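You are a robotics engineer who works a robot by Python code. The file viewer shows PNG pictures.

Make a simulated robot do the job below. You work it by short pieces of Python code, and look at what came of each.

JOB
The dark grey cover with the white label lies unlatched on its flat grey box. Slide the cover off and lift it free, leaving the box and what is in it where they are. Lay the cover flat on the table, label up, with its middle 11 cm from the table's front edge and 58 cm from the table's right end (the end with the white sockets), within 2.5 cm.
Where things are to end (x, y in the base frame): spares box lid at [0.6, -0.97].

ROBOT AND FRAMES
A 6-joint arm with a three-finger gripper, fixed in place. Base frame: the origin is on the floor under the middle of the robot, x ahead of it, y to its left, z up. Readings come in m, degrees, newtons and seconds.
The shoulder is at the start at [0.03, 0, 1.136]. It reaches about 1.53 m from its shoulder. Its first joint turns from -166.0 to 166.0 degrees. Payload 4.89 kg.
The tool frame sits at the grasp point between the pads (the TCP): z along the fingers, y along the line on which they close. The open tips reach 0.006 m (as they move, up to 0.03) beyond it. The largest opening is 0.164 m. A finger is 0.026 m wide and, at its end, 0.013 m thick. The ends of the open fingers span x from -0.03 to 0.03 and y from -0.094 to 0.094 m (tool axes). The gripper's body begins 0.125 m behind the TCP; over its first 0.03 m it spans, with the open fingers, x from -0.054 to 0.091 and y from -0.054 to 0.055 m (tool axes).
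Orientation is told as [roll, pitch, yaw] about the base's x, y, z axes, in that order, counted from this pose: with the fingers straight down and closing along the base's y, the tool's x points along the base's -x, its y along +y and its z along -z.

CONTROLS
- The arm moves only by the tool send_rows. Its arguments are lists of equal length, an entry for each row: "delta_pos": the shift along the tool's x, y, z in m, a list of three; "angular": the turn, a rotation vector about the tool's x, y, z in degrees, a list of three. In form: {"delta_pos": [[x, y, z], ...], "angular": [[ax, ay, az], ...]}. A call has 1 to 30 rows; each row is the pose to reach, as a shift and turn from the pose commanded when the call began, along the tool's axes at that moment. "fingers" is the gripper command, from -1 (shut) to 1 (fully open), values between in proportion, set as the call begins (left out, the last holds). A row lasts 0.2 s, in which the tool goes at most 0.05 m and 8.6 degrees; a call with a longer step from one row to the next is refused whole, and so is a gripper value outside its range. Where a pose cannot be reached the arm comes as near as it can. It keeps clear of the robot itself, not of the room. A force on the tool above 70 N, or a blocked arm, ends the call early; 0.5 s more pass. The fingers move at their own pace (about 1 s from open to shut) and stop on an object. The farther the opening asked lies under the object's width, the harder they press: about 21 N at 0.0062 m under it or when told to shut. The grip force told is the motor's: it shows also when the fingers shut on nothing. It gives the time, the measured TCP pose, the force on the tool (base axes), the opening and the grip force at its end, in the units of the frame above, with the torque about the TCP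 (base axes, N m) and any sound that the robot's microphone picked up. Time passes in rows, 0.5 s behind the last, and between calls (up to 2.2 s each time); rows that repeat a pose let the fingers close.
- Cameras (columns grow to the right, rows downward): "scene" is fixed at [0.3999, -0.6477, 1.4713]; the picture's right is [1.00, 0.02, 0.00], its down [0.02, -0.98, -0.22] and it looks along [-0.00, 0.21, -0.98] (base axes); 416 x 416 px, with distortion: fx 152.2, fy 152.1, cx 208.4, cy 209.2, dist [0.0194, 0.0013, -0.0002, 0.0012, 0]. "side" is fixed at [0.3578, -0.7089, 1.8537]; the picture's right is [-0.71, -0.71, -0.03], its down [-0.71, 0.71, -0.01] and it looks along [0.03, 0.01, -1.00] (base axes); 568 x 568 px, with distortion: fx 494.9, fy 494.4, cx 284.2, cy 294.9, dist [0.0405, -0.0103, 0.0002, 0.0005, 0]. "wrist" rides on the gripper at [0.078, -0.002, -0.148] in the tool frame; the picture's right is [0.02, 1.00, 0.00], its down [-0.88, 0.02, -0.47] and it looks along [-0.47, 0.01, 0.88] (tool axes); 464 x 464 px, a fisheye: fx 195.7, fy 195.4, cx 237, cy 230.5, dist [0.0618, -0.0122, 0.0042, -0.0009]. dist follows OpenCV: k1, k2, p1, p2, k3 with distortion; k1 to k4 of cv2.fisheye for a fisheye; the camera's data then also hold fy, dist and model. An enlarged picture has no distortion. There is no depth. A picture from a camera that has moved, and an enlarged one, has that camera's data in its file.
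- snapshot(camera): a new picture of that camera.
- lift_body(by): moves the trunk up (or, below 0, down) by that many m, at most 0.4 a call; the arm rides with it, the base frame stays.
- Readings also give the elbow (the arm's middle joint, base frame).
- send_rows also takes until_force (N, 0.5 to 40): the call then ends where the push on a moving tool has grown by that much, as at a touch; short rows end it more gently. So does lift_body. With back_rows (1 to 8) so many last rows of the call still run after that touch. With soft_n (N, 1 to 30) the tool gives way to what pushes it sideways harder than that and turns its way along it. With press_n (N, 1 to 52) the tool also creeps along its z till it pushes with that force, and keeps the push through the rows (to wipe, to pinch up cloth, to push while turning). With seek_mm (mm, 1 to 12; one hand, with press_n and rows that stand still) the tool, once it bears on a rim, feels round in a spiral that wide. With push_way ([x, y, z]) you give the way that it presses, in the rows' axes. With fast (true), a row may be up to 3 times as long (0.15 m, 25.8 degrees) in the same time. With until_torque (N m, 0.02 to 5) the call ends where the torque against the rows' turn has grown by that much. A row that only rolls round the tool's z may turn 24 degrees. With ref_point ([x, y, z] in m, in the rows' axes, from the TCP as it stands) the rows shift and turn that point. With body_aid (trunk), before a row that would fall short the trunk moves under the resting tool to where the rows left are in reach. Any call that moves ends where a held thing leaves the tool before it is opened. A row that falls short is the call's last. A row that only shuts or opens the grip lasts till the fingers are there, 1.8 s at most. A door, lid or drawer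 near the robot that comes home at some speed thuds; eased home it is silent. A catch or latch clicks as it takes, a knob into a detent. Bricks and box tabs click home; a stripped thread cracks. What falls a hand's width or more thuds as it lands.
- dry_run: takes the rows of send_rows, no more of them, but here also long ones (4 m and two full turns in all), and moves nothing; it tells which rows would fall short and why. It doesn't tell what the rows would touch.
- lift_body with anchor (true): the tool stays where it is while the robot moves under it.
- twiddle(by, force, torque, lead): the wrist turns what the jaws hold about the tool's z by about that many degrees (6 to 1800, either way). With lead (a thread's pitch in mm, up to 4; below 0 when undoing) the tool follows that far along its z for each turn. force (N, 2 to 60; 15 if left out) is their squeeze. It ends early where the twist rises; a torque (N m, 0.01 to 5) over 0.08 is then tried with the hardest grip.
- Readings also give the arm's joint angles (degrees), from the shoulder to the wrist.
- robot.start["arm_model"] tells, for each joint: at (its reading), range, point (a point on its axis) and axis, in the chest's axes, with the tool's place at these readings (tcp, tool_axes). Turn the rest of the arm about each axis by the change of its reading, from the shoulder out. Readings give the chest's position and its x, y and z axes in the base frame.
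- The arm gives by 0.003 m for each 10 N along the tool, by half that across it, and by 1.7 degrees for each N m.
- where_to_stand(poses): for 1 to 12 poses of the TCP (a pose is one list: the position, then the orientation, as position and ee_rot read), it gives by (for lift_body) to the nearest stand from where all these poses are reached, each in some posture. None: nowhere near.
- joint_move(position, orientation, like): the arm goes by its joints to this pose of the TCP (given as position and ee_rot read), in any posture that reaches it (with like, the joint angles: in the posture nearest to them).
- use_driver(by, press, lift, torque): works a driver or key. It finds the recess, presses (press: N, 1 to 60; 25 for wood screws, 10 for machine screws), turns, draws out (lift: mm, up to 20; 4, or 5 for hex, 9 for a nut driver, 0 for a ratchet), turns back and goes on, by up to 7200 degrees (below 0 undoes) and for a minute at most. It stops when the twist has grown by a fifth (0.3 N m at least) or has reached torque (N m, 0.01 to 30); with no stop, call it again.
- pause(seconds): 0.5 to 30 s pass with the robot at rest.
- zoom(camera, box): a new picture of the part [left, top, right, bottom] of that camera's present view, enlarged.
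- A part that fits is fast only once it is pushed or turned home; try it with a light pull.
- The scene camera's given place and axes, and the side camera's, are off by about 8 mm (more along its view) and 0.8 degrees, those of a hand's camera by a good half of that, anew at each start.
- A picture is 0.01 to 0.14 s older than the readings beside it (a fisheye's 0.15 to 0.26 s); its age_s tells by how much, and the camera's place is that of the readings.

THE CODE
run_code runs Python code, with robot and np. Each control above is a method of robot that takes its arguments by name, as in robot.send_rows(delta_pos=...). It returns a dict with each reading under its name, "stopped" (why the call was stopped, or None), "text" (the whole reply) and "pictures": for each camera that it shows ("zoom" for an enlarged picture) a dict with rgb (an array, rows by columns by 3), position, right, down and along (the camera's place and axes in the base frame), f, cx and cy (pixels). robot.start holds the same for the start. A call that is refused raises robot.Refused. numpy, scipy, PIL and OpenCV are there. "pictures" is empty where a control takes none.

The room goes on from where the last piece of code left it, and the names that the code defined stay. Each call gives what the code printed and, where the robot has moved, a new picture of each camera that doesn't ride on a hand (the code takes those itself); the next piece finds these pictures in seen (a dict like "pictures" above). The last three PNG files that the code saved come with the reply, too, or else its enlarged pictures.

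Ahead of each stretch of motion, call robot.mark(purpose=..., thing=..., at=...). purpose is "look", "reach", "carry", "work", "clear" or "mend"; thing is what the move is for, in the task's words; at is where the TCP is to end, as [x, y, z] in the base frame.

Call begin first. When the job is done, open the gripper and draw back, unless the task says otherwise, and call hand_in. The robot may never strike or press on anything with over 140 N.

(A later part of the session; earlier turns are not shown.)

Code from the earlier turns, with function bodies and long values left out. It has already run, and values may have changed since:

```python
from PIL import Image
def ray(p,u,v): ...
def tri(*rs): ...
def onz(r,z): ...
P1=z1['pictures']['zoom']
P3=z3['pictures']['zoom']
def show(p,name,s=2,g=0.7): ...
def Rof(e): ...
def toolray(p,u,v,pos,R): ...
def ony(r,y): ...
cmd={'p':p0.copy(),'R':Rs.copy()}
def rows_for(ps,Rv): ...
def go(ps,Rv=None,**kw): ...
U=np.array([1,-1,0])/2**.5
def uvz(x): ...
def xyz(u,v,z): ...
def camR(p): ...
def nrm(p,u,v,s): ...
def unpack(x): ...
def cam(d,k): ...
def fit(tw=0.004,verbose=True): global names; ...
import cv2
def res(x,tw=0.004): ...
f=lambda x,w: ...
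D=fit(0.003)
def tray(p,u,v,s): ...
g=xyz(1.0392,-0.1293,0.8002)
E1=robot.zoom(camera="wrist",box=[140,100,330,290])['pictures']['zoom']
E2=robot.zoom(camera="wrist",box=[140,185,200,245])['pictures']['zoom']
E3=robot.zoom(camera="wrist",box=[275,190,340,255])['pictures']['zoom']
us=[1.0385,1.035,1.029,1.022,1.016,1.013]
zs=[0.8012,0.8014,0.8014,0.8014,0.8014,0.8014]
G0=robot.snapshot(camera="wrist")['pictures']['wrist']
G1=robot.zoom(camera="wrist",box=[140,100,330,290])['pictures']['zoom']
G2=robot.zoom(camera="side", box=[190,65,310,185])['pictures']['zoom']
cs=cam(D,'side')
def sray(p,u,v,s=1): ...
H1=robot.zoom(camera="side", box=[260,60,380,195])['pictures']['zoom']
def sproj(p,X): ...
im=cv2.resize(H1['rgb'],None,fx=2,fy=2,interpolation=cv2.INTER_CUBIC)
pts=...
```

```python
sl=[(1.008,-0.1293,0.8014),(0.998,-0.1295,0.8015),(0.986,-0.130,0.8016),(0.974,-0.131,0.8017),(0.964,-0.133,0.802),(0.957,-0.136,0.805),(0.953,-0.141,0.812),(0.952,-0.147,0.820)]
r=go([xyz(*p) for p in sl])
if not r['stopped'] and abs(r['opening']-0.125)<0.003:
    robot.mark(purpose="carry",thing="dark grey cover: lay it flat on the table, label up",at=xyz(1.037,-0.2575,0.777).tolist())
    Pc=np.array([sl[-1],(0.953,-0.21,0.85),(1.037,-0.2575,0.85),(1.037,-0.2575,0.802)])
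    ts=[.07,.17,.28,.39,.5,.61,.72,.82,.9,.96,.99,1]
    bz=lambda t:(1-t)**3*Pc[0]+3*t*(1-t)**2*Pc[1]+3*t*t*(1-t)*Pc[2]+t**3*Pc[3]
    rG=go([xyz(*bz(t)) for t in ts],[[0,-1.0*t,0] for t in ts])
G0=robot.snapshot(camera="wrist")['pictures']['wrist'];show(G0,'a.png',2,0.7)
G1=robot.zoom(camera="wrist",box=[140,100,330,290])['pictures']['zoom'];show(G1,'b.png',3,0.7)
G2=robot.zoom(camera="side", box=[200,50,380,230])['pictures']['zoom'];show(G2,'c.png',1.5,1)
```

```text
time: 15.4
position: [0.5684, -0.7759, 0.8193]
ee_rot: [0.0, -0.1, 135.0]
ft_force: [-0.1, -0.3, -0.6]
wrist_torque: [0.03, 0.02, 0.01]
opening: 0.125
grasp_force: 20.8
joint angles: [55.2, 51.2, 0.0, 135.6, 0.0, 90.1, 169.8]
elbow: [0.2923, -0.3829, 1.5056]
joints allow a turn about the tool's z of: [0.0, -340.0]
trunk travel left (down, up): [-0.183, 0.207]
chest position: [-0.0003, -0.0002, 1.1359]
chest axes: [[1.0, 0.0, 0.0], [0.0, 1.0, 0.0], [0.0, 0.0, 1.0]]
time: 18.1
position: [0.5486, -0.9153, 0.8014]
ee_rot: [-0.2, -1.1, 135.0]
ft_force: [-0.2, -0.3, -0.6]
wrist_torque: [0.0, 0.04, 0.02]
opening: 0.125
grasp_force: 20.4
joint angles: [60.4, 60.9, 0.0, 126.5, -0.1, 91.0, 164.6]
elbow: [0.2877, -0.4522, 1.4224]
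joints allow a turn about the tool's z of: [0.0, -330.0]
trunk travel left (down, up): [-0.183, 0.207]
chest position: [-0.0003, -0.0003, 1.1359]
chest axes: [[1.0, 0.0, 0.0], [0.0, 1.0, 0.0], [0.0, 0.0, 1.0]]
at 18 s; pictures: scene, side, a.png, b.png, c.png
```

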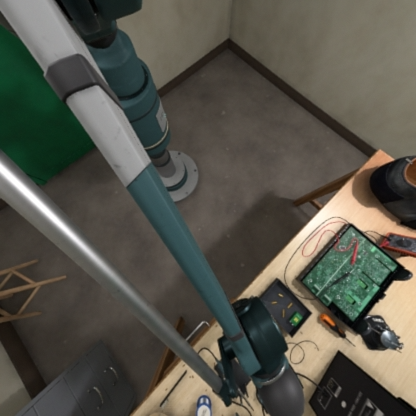

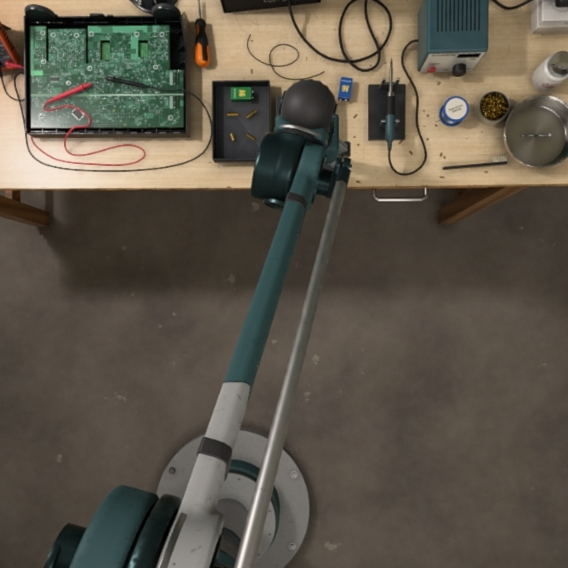

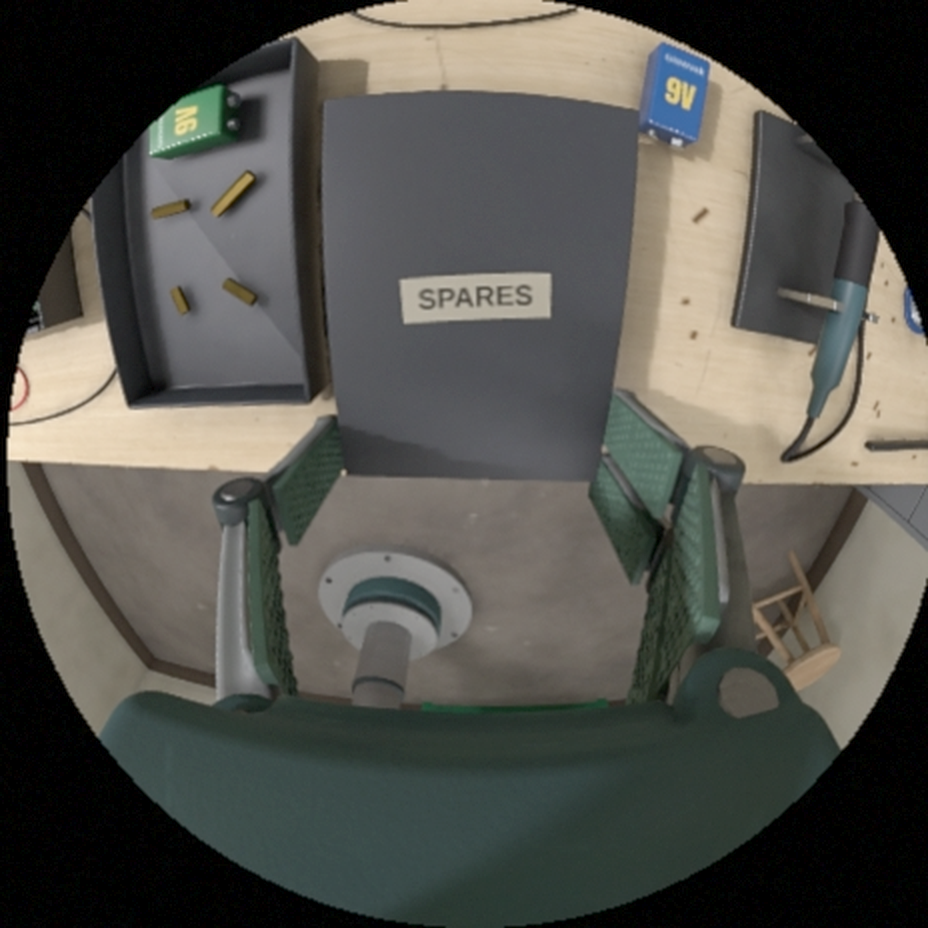

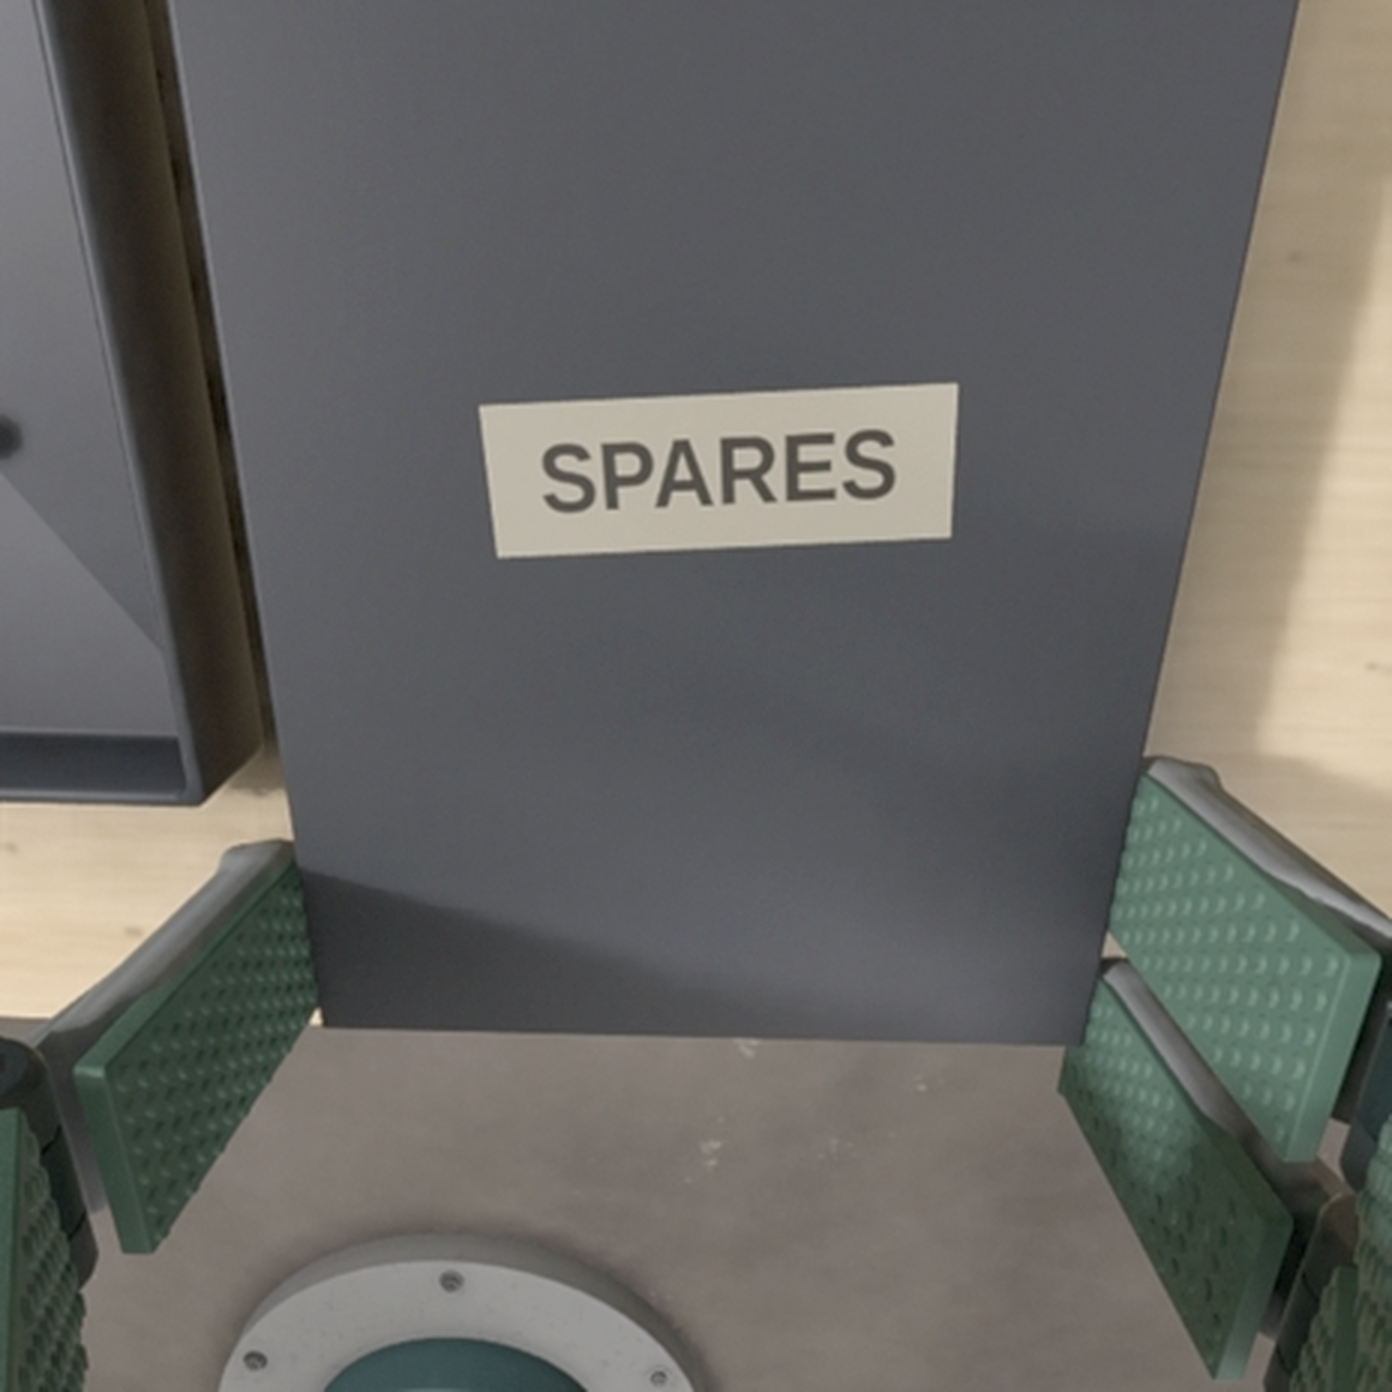

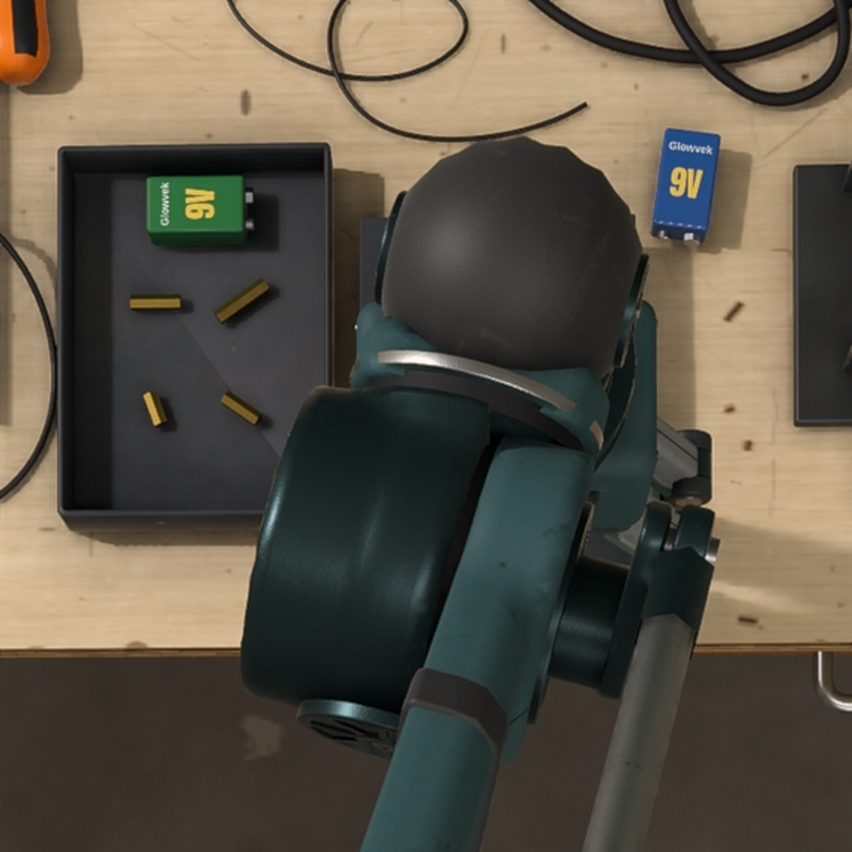

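```python
zs=[0.798,0.793,0.788,0.784,0.781,0.779,0.7777,0.7765,0.7753,0.7741,0.773,0.772]
rH=go([xyz(1.037,-0.2575,z) for z in zs],until_force=2.5)
G0=robot.snapshot(camera="wrist")['pictures']['wrist'];show(G0,'a.png',2,0.7)
G1=robot.zoom(camera="wrist",box=[140,100,330,290])['pictures']['zoom'];show(G1,'b.png',3,0.7)
```

```text
time: 19.9
position: [0.5494, -0.9148, 0.7806]
ee_rot: [-0.2, -1.1, 135.0]
ft_force: [0.5, -0.2, -0.4]
wrist_torque: [-0.06, 0.05, -0.01]
opening: 0.125
grasp_force: 20.6
joint angles: [60.3, 62.2, 0.0, 127.7, -0.2, 90.9, 164.6]
elbow: [0.2915, -0.4566, 1.4111]
joints allow a turn about the tool's z of: [0.0, -330.0]
trunk travel left (down, up): [-0.183, 0.207]
chest position: [-0.0003, -0.0002, 1.1359]
chest axes: [[1.0, 0.0, 0.0], [0.0, 1.0, 0.0], [0.0, 0.0, 1.0]]
stopped in row 7: the force on the tool changed by as much as was asked; the commanded pose now lies on the row's line, as far along as the tool got
at 20 s; pictures: scene, side, a.png, b.png
```

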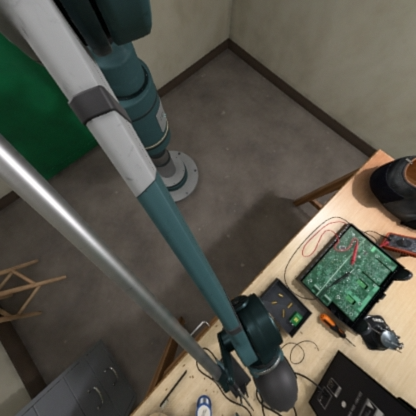

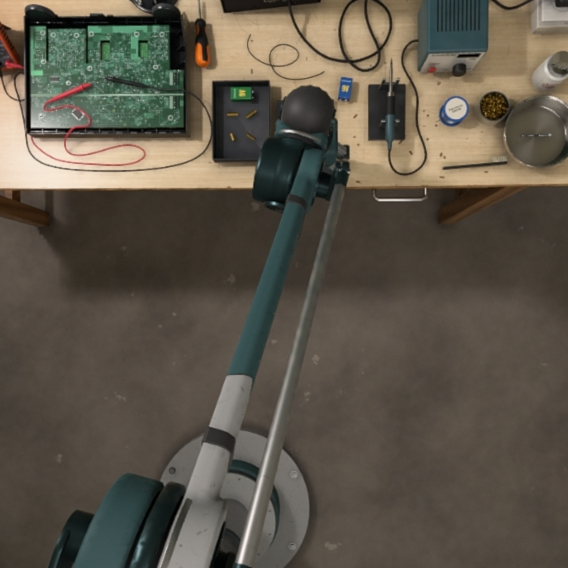

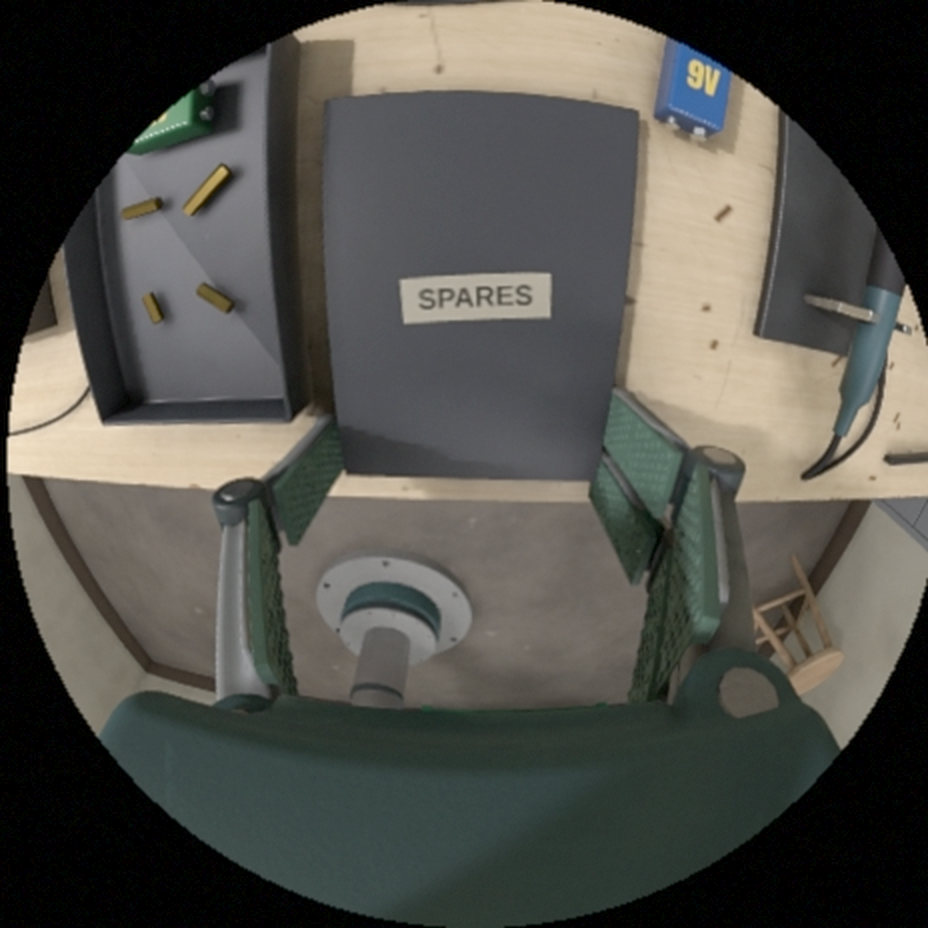

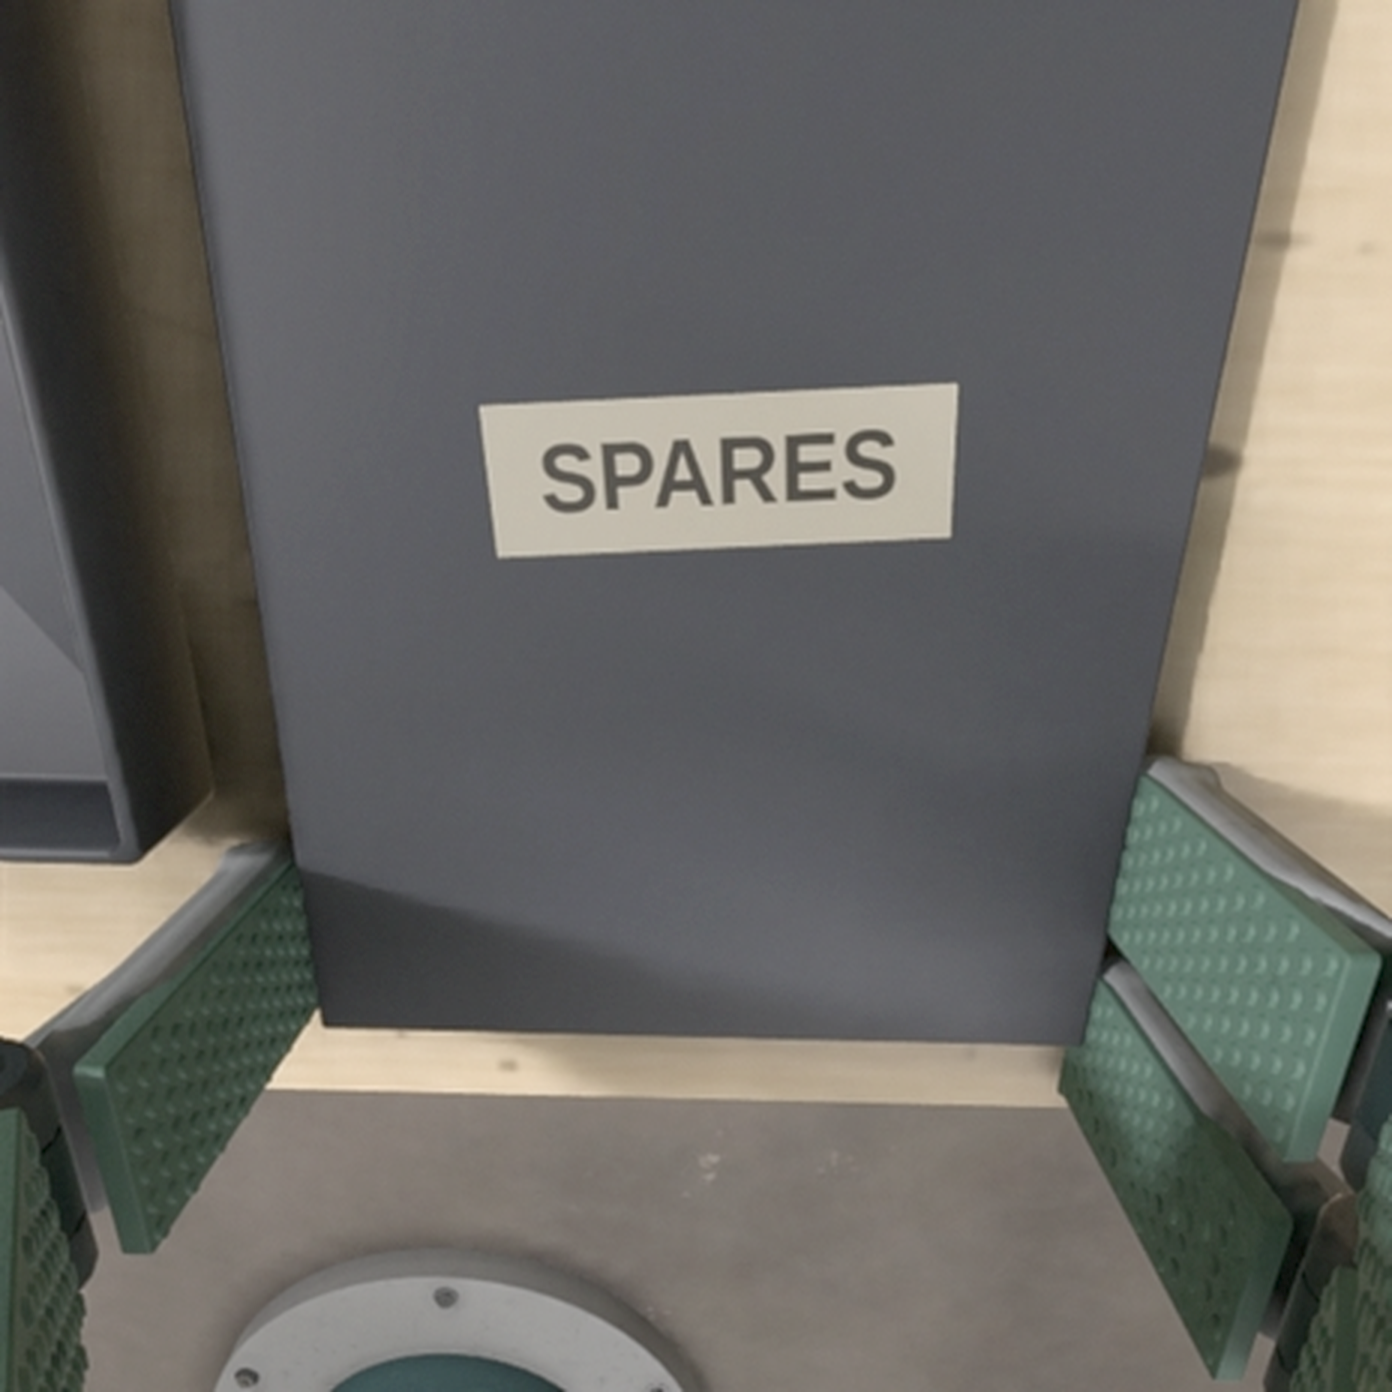

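```python
cmd['p']=xyz(1.037,-0.2575,0.7806);cmd['R']=Rof([0,-1.0,135])
zs=[0.7794,0.7782,0.777,0.776,0.775,0.774,0.773]
rI=go([xyz(1.037,-0.2575,z) for z in zs],until_force=5)
G0=robot.snapshot(camera="wrist")['pictures']['wrist'];show(G0,'a.png',2,0.7)
G1=robot.zoom(camera="wrist",box=[140,100,330,290])['pictures']['zoom'];show(G1,'b.png',3,0.7)
```

```text
time: 21.2
position: [0.5498, -0.9146, 0.7796]
ee_rot: [-0.1, -1.0, 135.0]
ft_force: [0.8, 0.3, -0.1]
wrist_torque: [-0.07, 0.03, 0.0]
opening: 0.125
grasp_force: 21.1
joint angles: [60.3, 62.2, 0.0, 127.7, -0.2, 90.9, 164.6]
elbow: [0.2915, -0.4566, 1.4111]
joints allow a turn about the tool's z of: [0.0, -330.0]
trunk travel left (down, up): [-0.183, 0.207]
chest position: [-0.0003, -0.0001, 1.1359]
chest axes: [[1.0, 0.0, 0.0], [0.0, 1.0, 0.0], [0.0, 0.0, 1.0]]
stopped in row 4: the force on the tool changed by as much as was asked; the commanded pose now lies on the row's line, as far along as the tool got
at 21 s; pictures: scene, side, a.png, b.png
```

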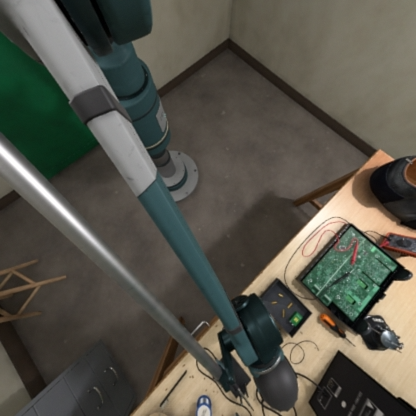

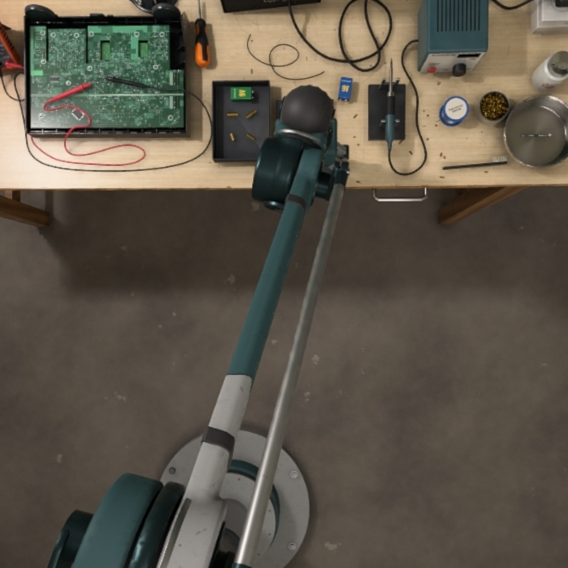

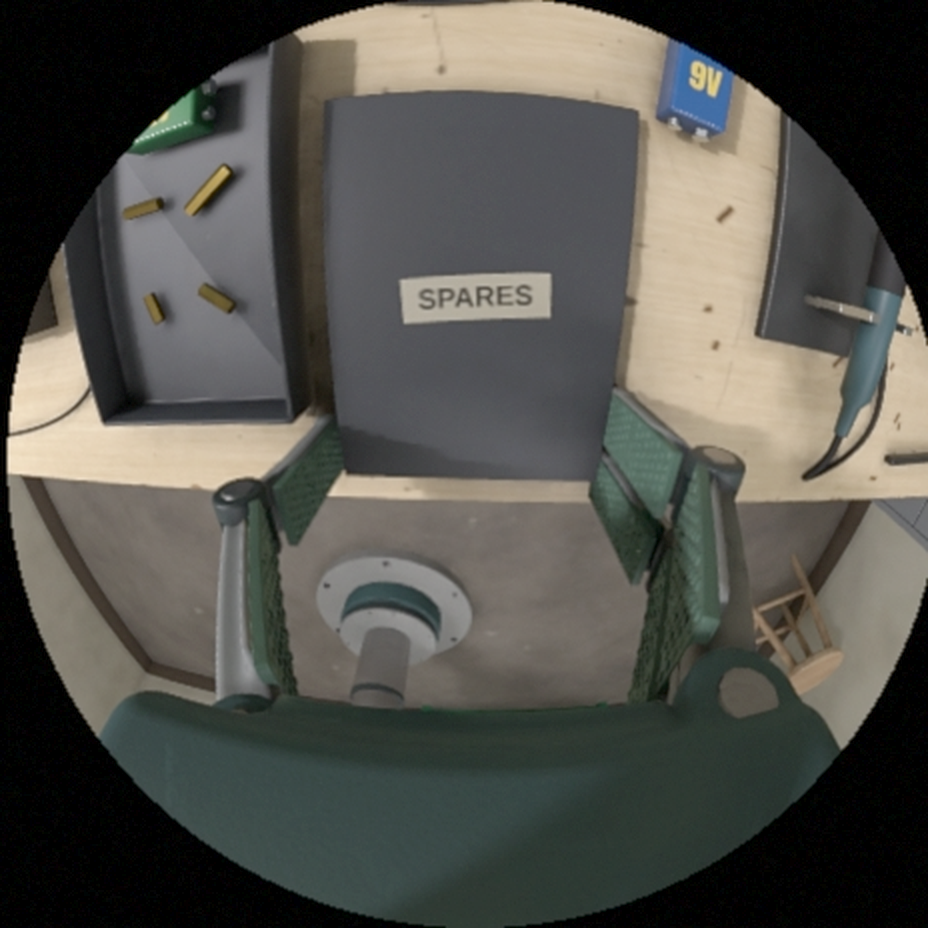

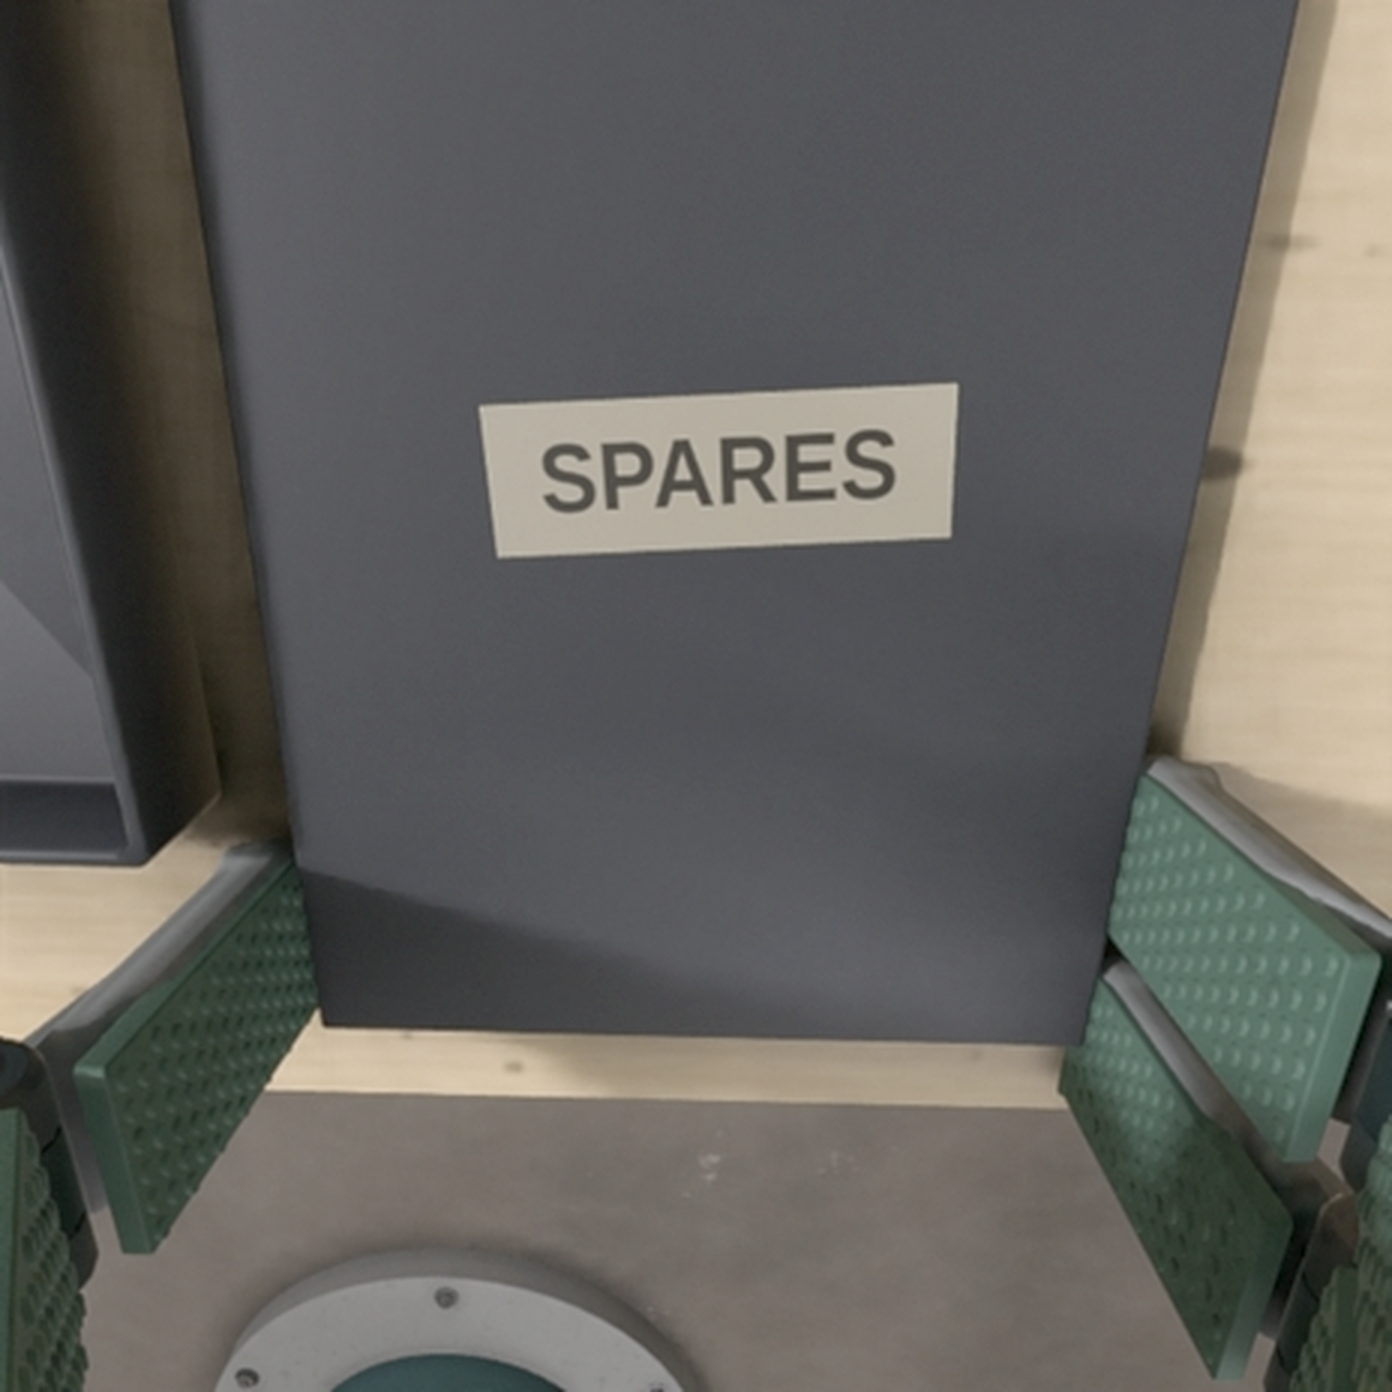

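```python
cmd['p']=xyz(1.037,-0.2575,0.7796);cmd['R']=Rof([0,-1.0,135])
end=xyz(0.90,-0.2575,0.93)
robot.mark(purpose="clear",thing="dark grey cover",at=end.tolist())
r=go([cmd['p'].copy()]*2,fingers=0.70)
if r['opening']>0.133:
    Pc=np.array([(1.037,-0.2575,0.7796),(1.037,-0.2575,0.86),(0.99,-0.2575,0.91),(0.90,-0.2575,0.93)])
    ts=[.03,.1,.22,.36,.5,.64,.77,.88,.96,.995,1]
    r=go([xyz(*bz(t)) for t in ts],fingers=1.0)
G0=robot.snapshot(camera="wrist")['pictures']['wrist'];show(G0,'a.png',2,0.7)
G2=robot.zoom(camera="side", box=[200,50,380,230])['pictures']['zoom'];show(G2,'c.png',2,1)
```

```text
time: 22.1
position: [0.5497, -0.9146, 0.7796]
ee_rot: [-0.1, -1.0, 135.0]
ft_force: [0.9, 0.2, -0.6]
mean force: [0.28, -0.1, 0.28]
wrist_torque: [0.01, -0.05, 0.05]
opening: 0.1388
grasp_force: 0.0
joint angles: [60.3, 62.2, 0.0, 127.7, -0.2, 90.9, 164.6]
elbow: [0.2915, -0.4566, 1.4111]
joints allow a turn about the tool's z of: [0.0, -330.0]
trunk travel left (down, up): [-0.183, 0.207]
chest position: [-0.0003, -0.0002, 1.1359]
chest axes: [[1.0, 0.0, 0.0], [0.0, 1.0, 0.0], [0.0, 0.0, 1.0]]
time: 24.6
position: [0.453, -0.8187, 0.9309]
ee_rot: [0.0, -0.8, 135.1]
ft_force: [-0.5, -0.2, 1.1]
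wrist_torque: [0.01, -0.04, 0.0]
opening: 0.164
grasp_force: 0.1
joint angles: [62.6, 42.5, 0.0, 129.2, -0.2, 90.7, 162.3]
elbow: [0.2134, -0.3561, 1.5742]
joints allow a turn about the tool's z of: [10.0, -330.0]
trunk travel left (down, up): [-0.183, 0.207]
chest position: [-0.0003, -0.0003, 1.1359]
chest axes: [[1.0, 0.0, 0.0], [0.0, 1.0, 0.0001], [0.0, -0.0001, 1.0]]
at 25 s; pictures: scene, side, a.png, c.png
```

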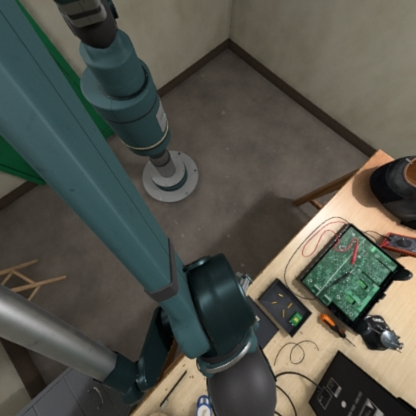

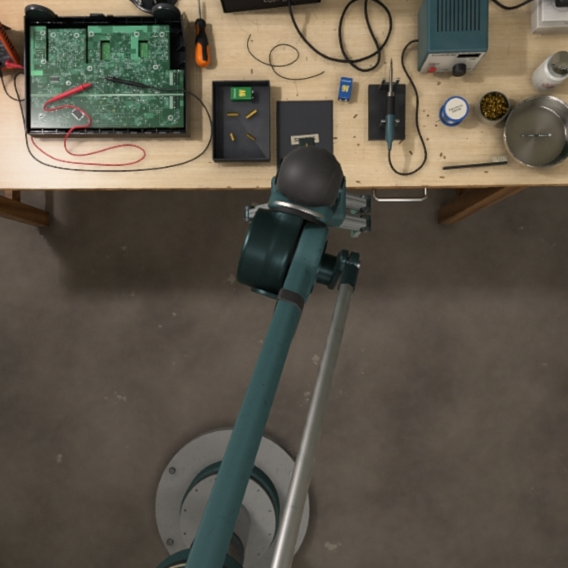

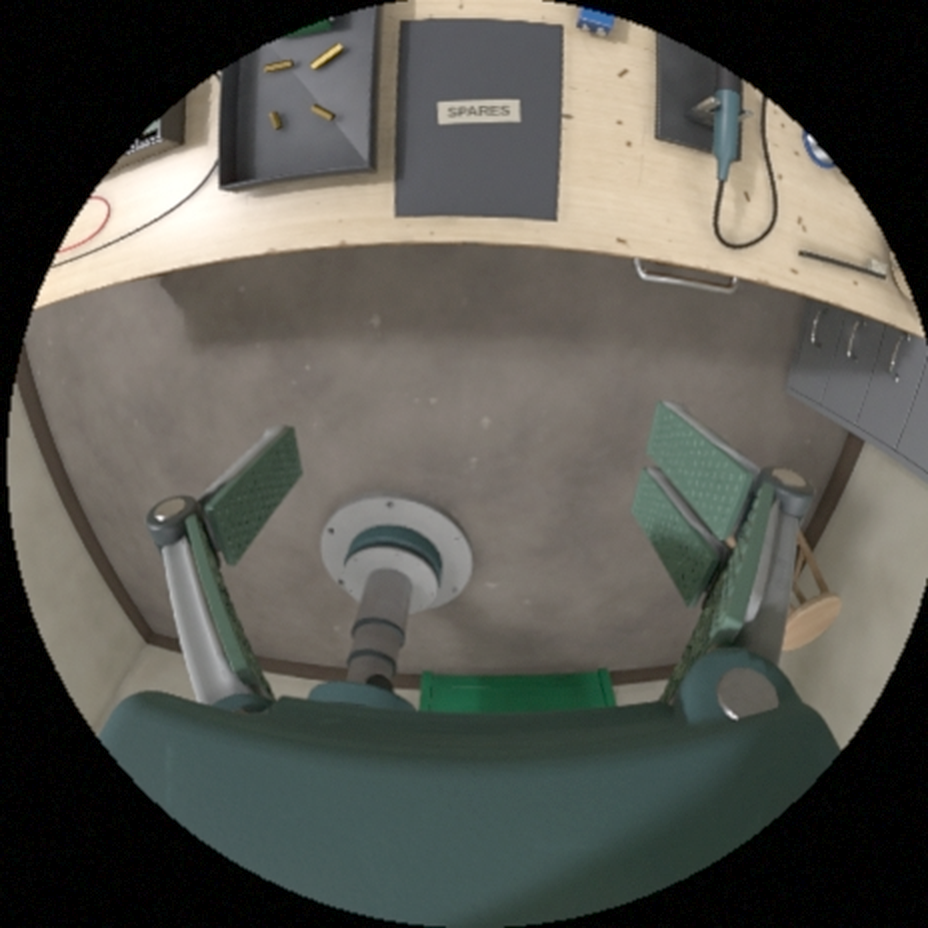

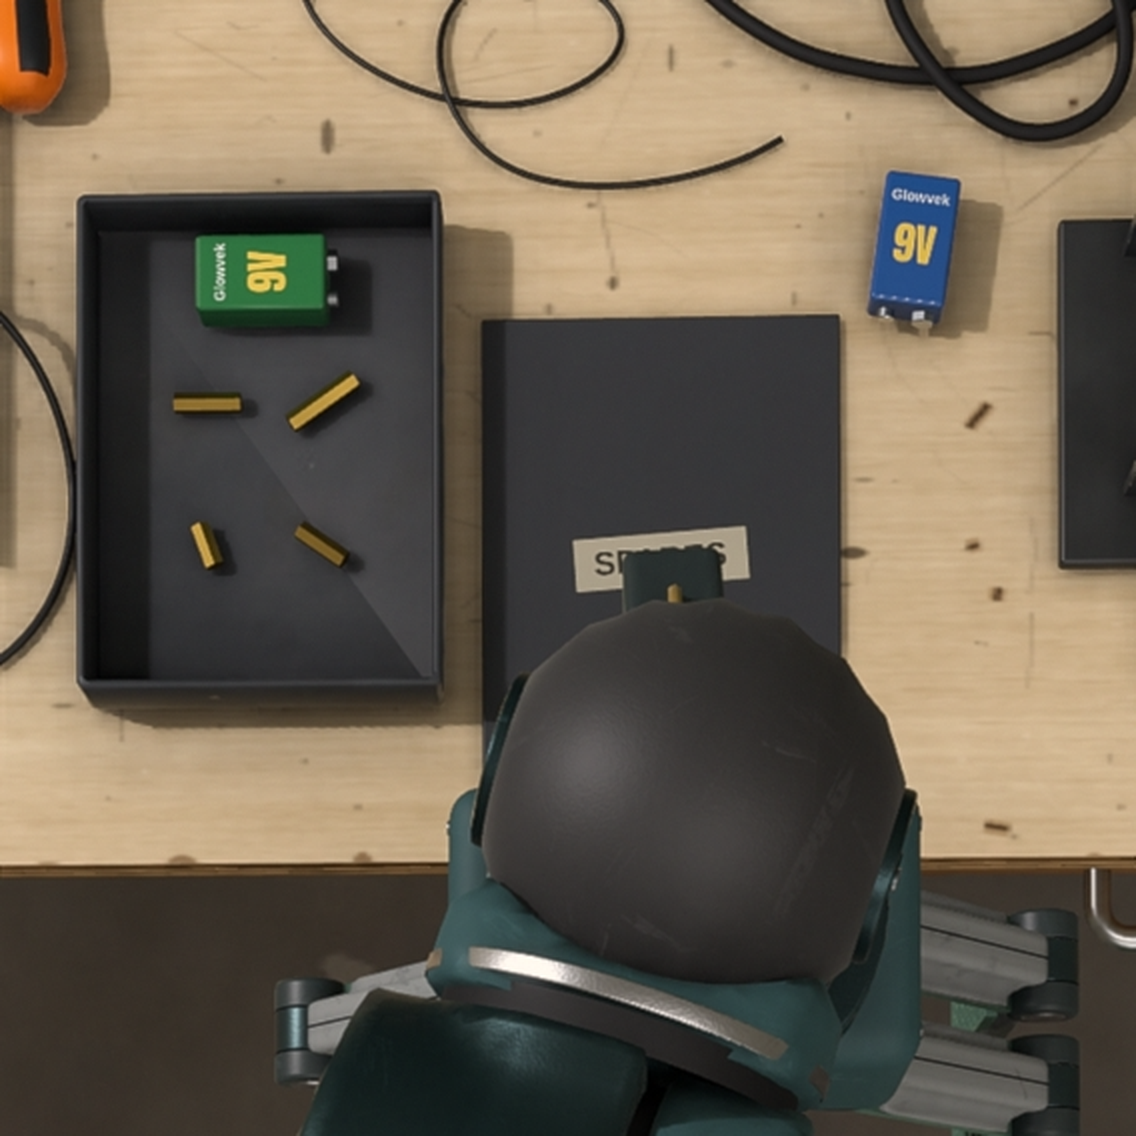

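```python
a=onz(sray(G2,482,320,2),0.761);b=onz(sray(G2,839,314,2),0.761)
d=(a-b)/np.linalg.norm(a-b);nn=np.array([-d[1],d[0],0])
c=(a+b)/2+nn*0.085
e=onz(sray(G2,400,862,2),0.758)
print('width',np.linalg.norm(a-b),'middle',c,'off',np.linalg.norm(c[:2]-[0.6,-0.97]),'from front edge',(c-e)@U)
print('box FL now/start',onz(sray(G2,77,194,2),0.783),onz(sray(P1,105,75),0.783))
print('box FR now/start',onz(sray(G2,440,190,2),0.783),onz(sray(P1,378,72),0.783))
```

```text
width 0.12407937233263953 middle [ 0.5993 -0.9622  0.761 ] off 0.00784617511195313 from front edge 0.10338595523709608
box FL now/start [ 0.8267 -0.9064  0.783 ] [ 0.8264 -0.9066  0.783 ]
box FR now/start [ 0.7381 -0.9942  0.783 ] [ 0.7376 -0.9946  0.783 ]
at 25 s; pictures: none, as the robot has not moved
```

Request:
hand_in()

```text
Handed in.
```

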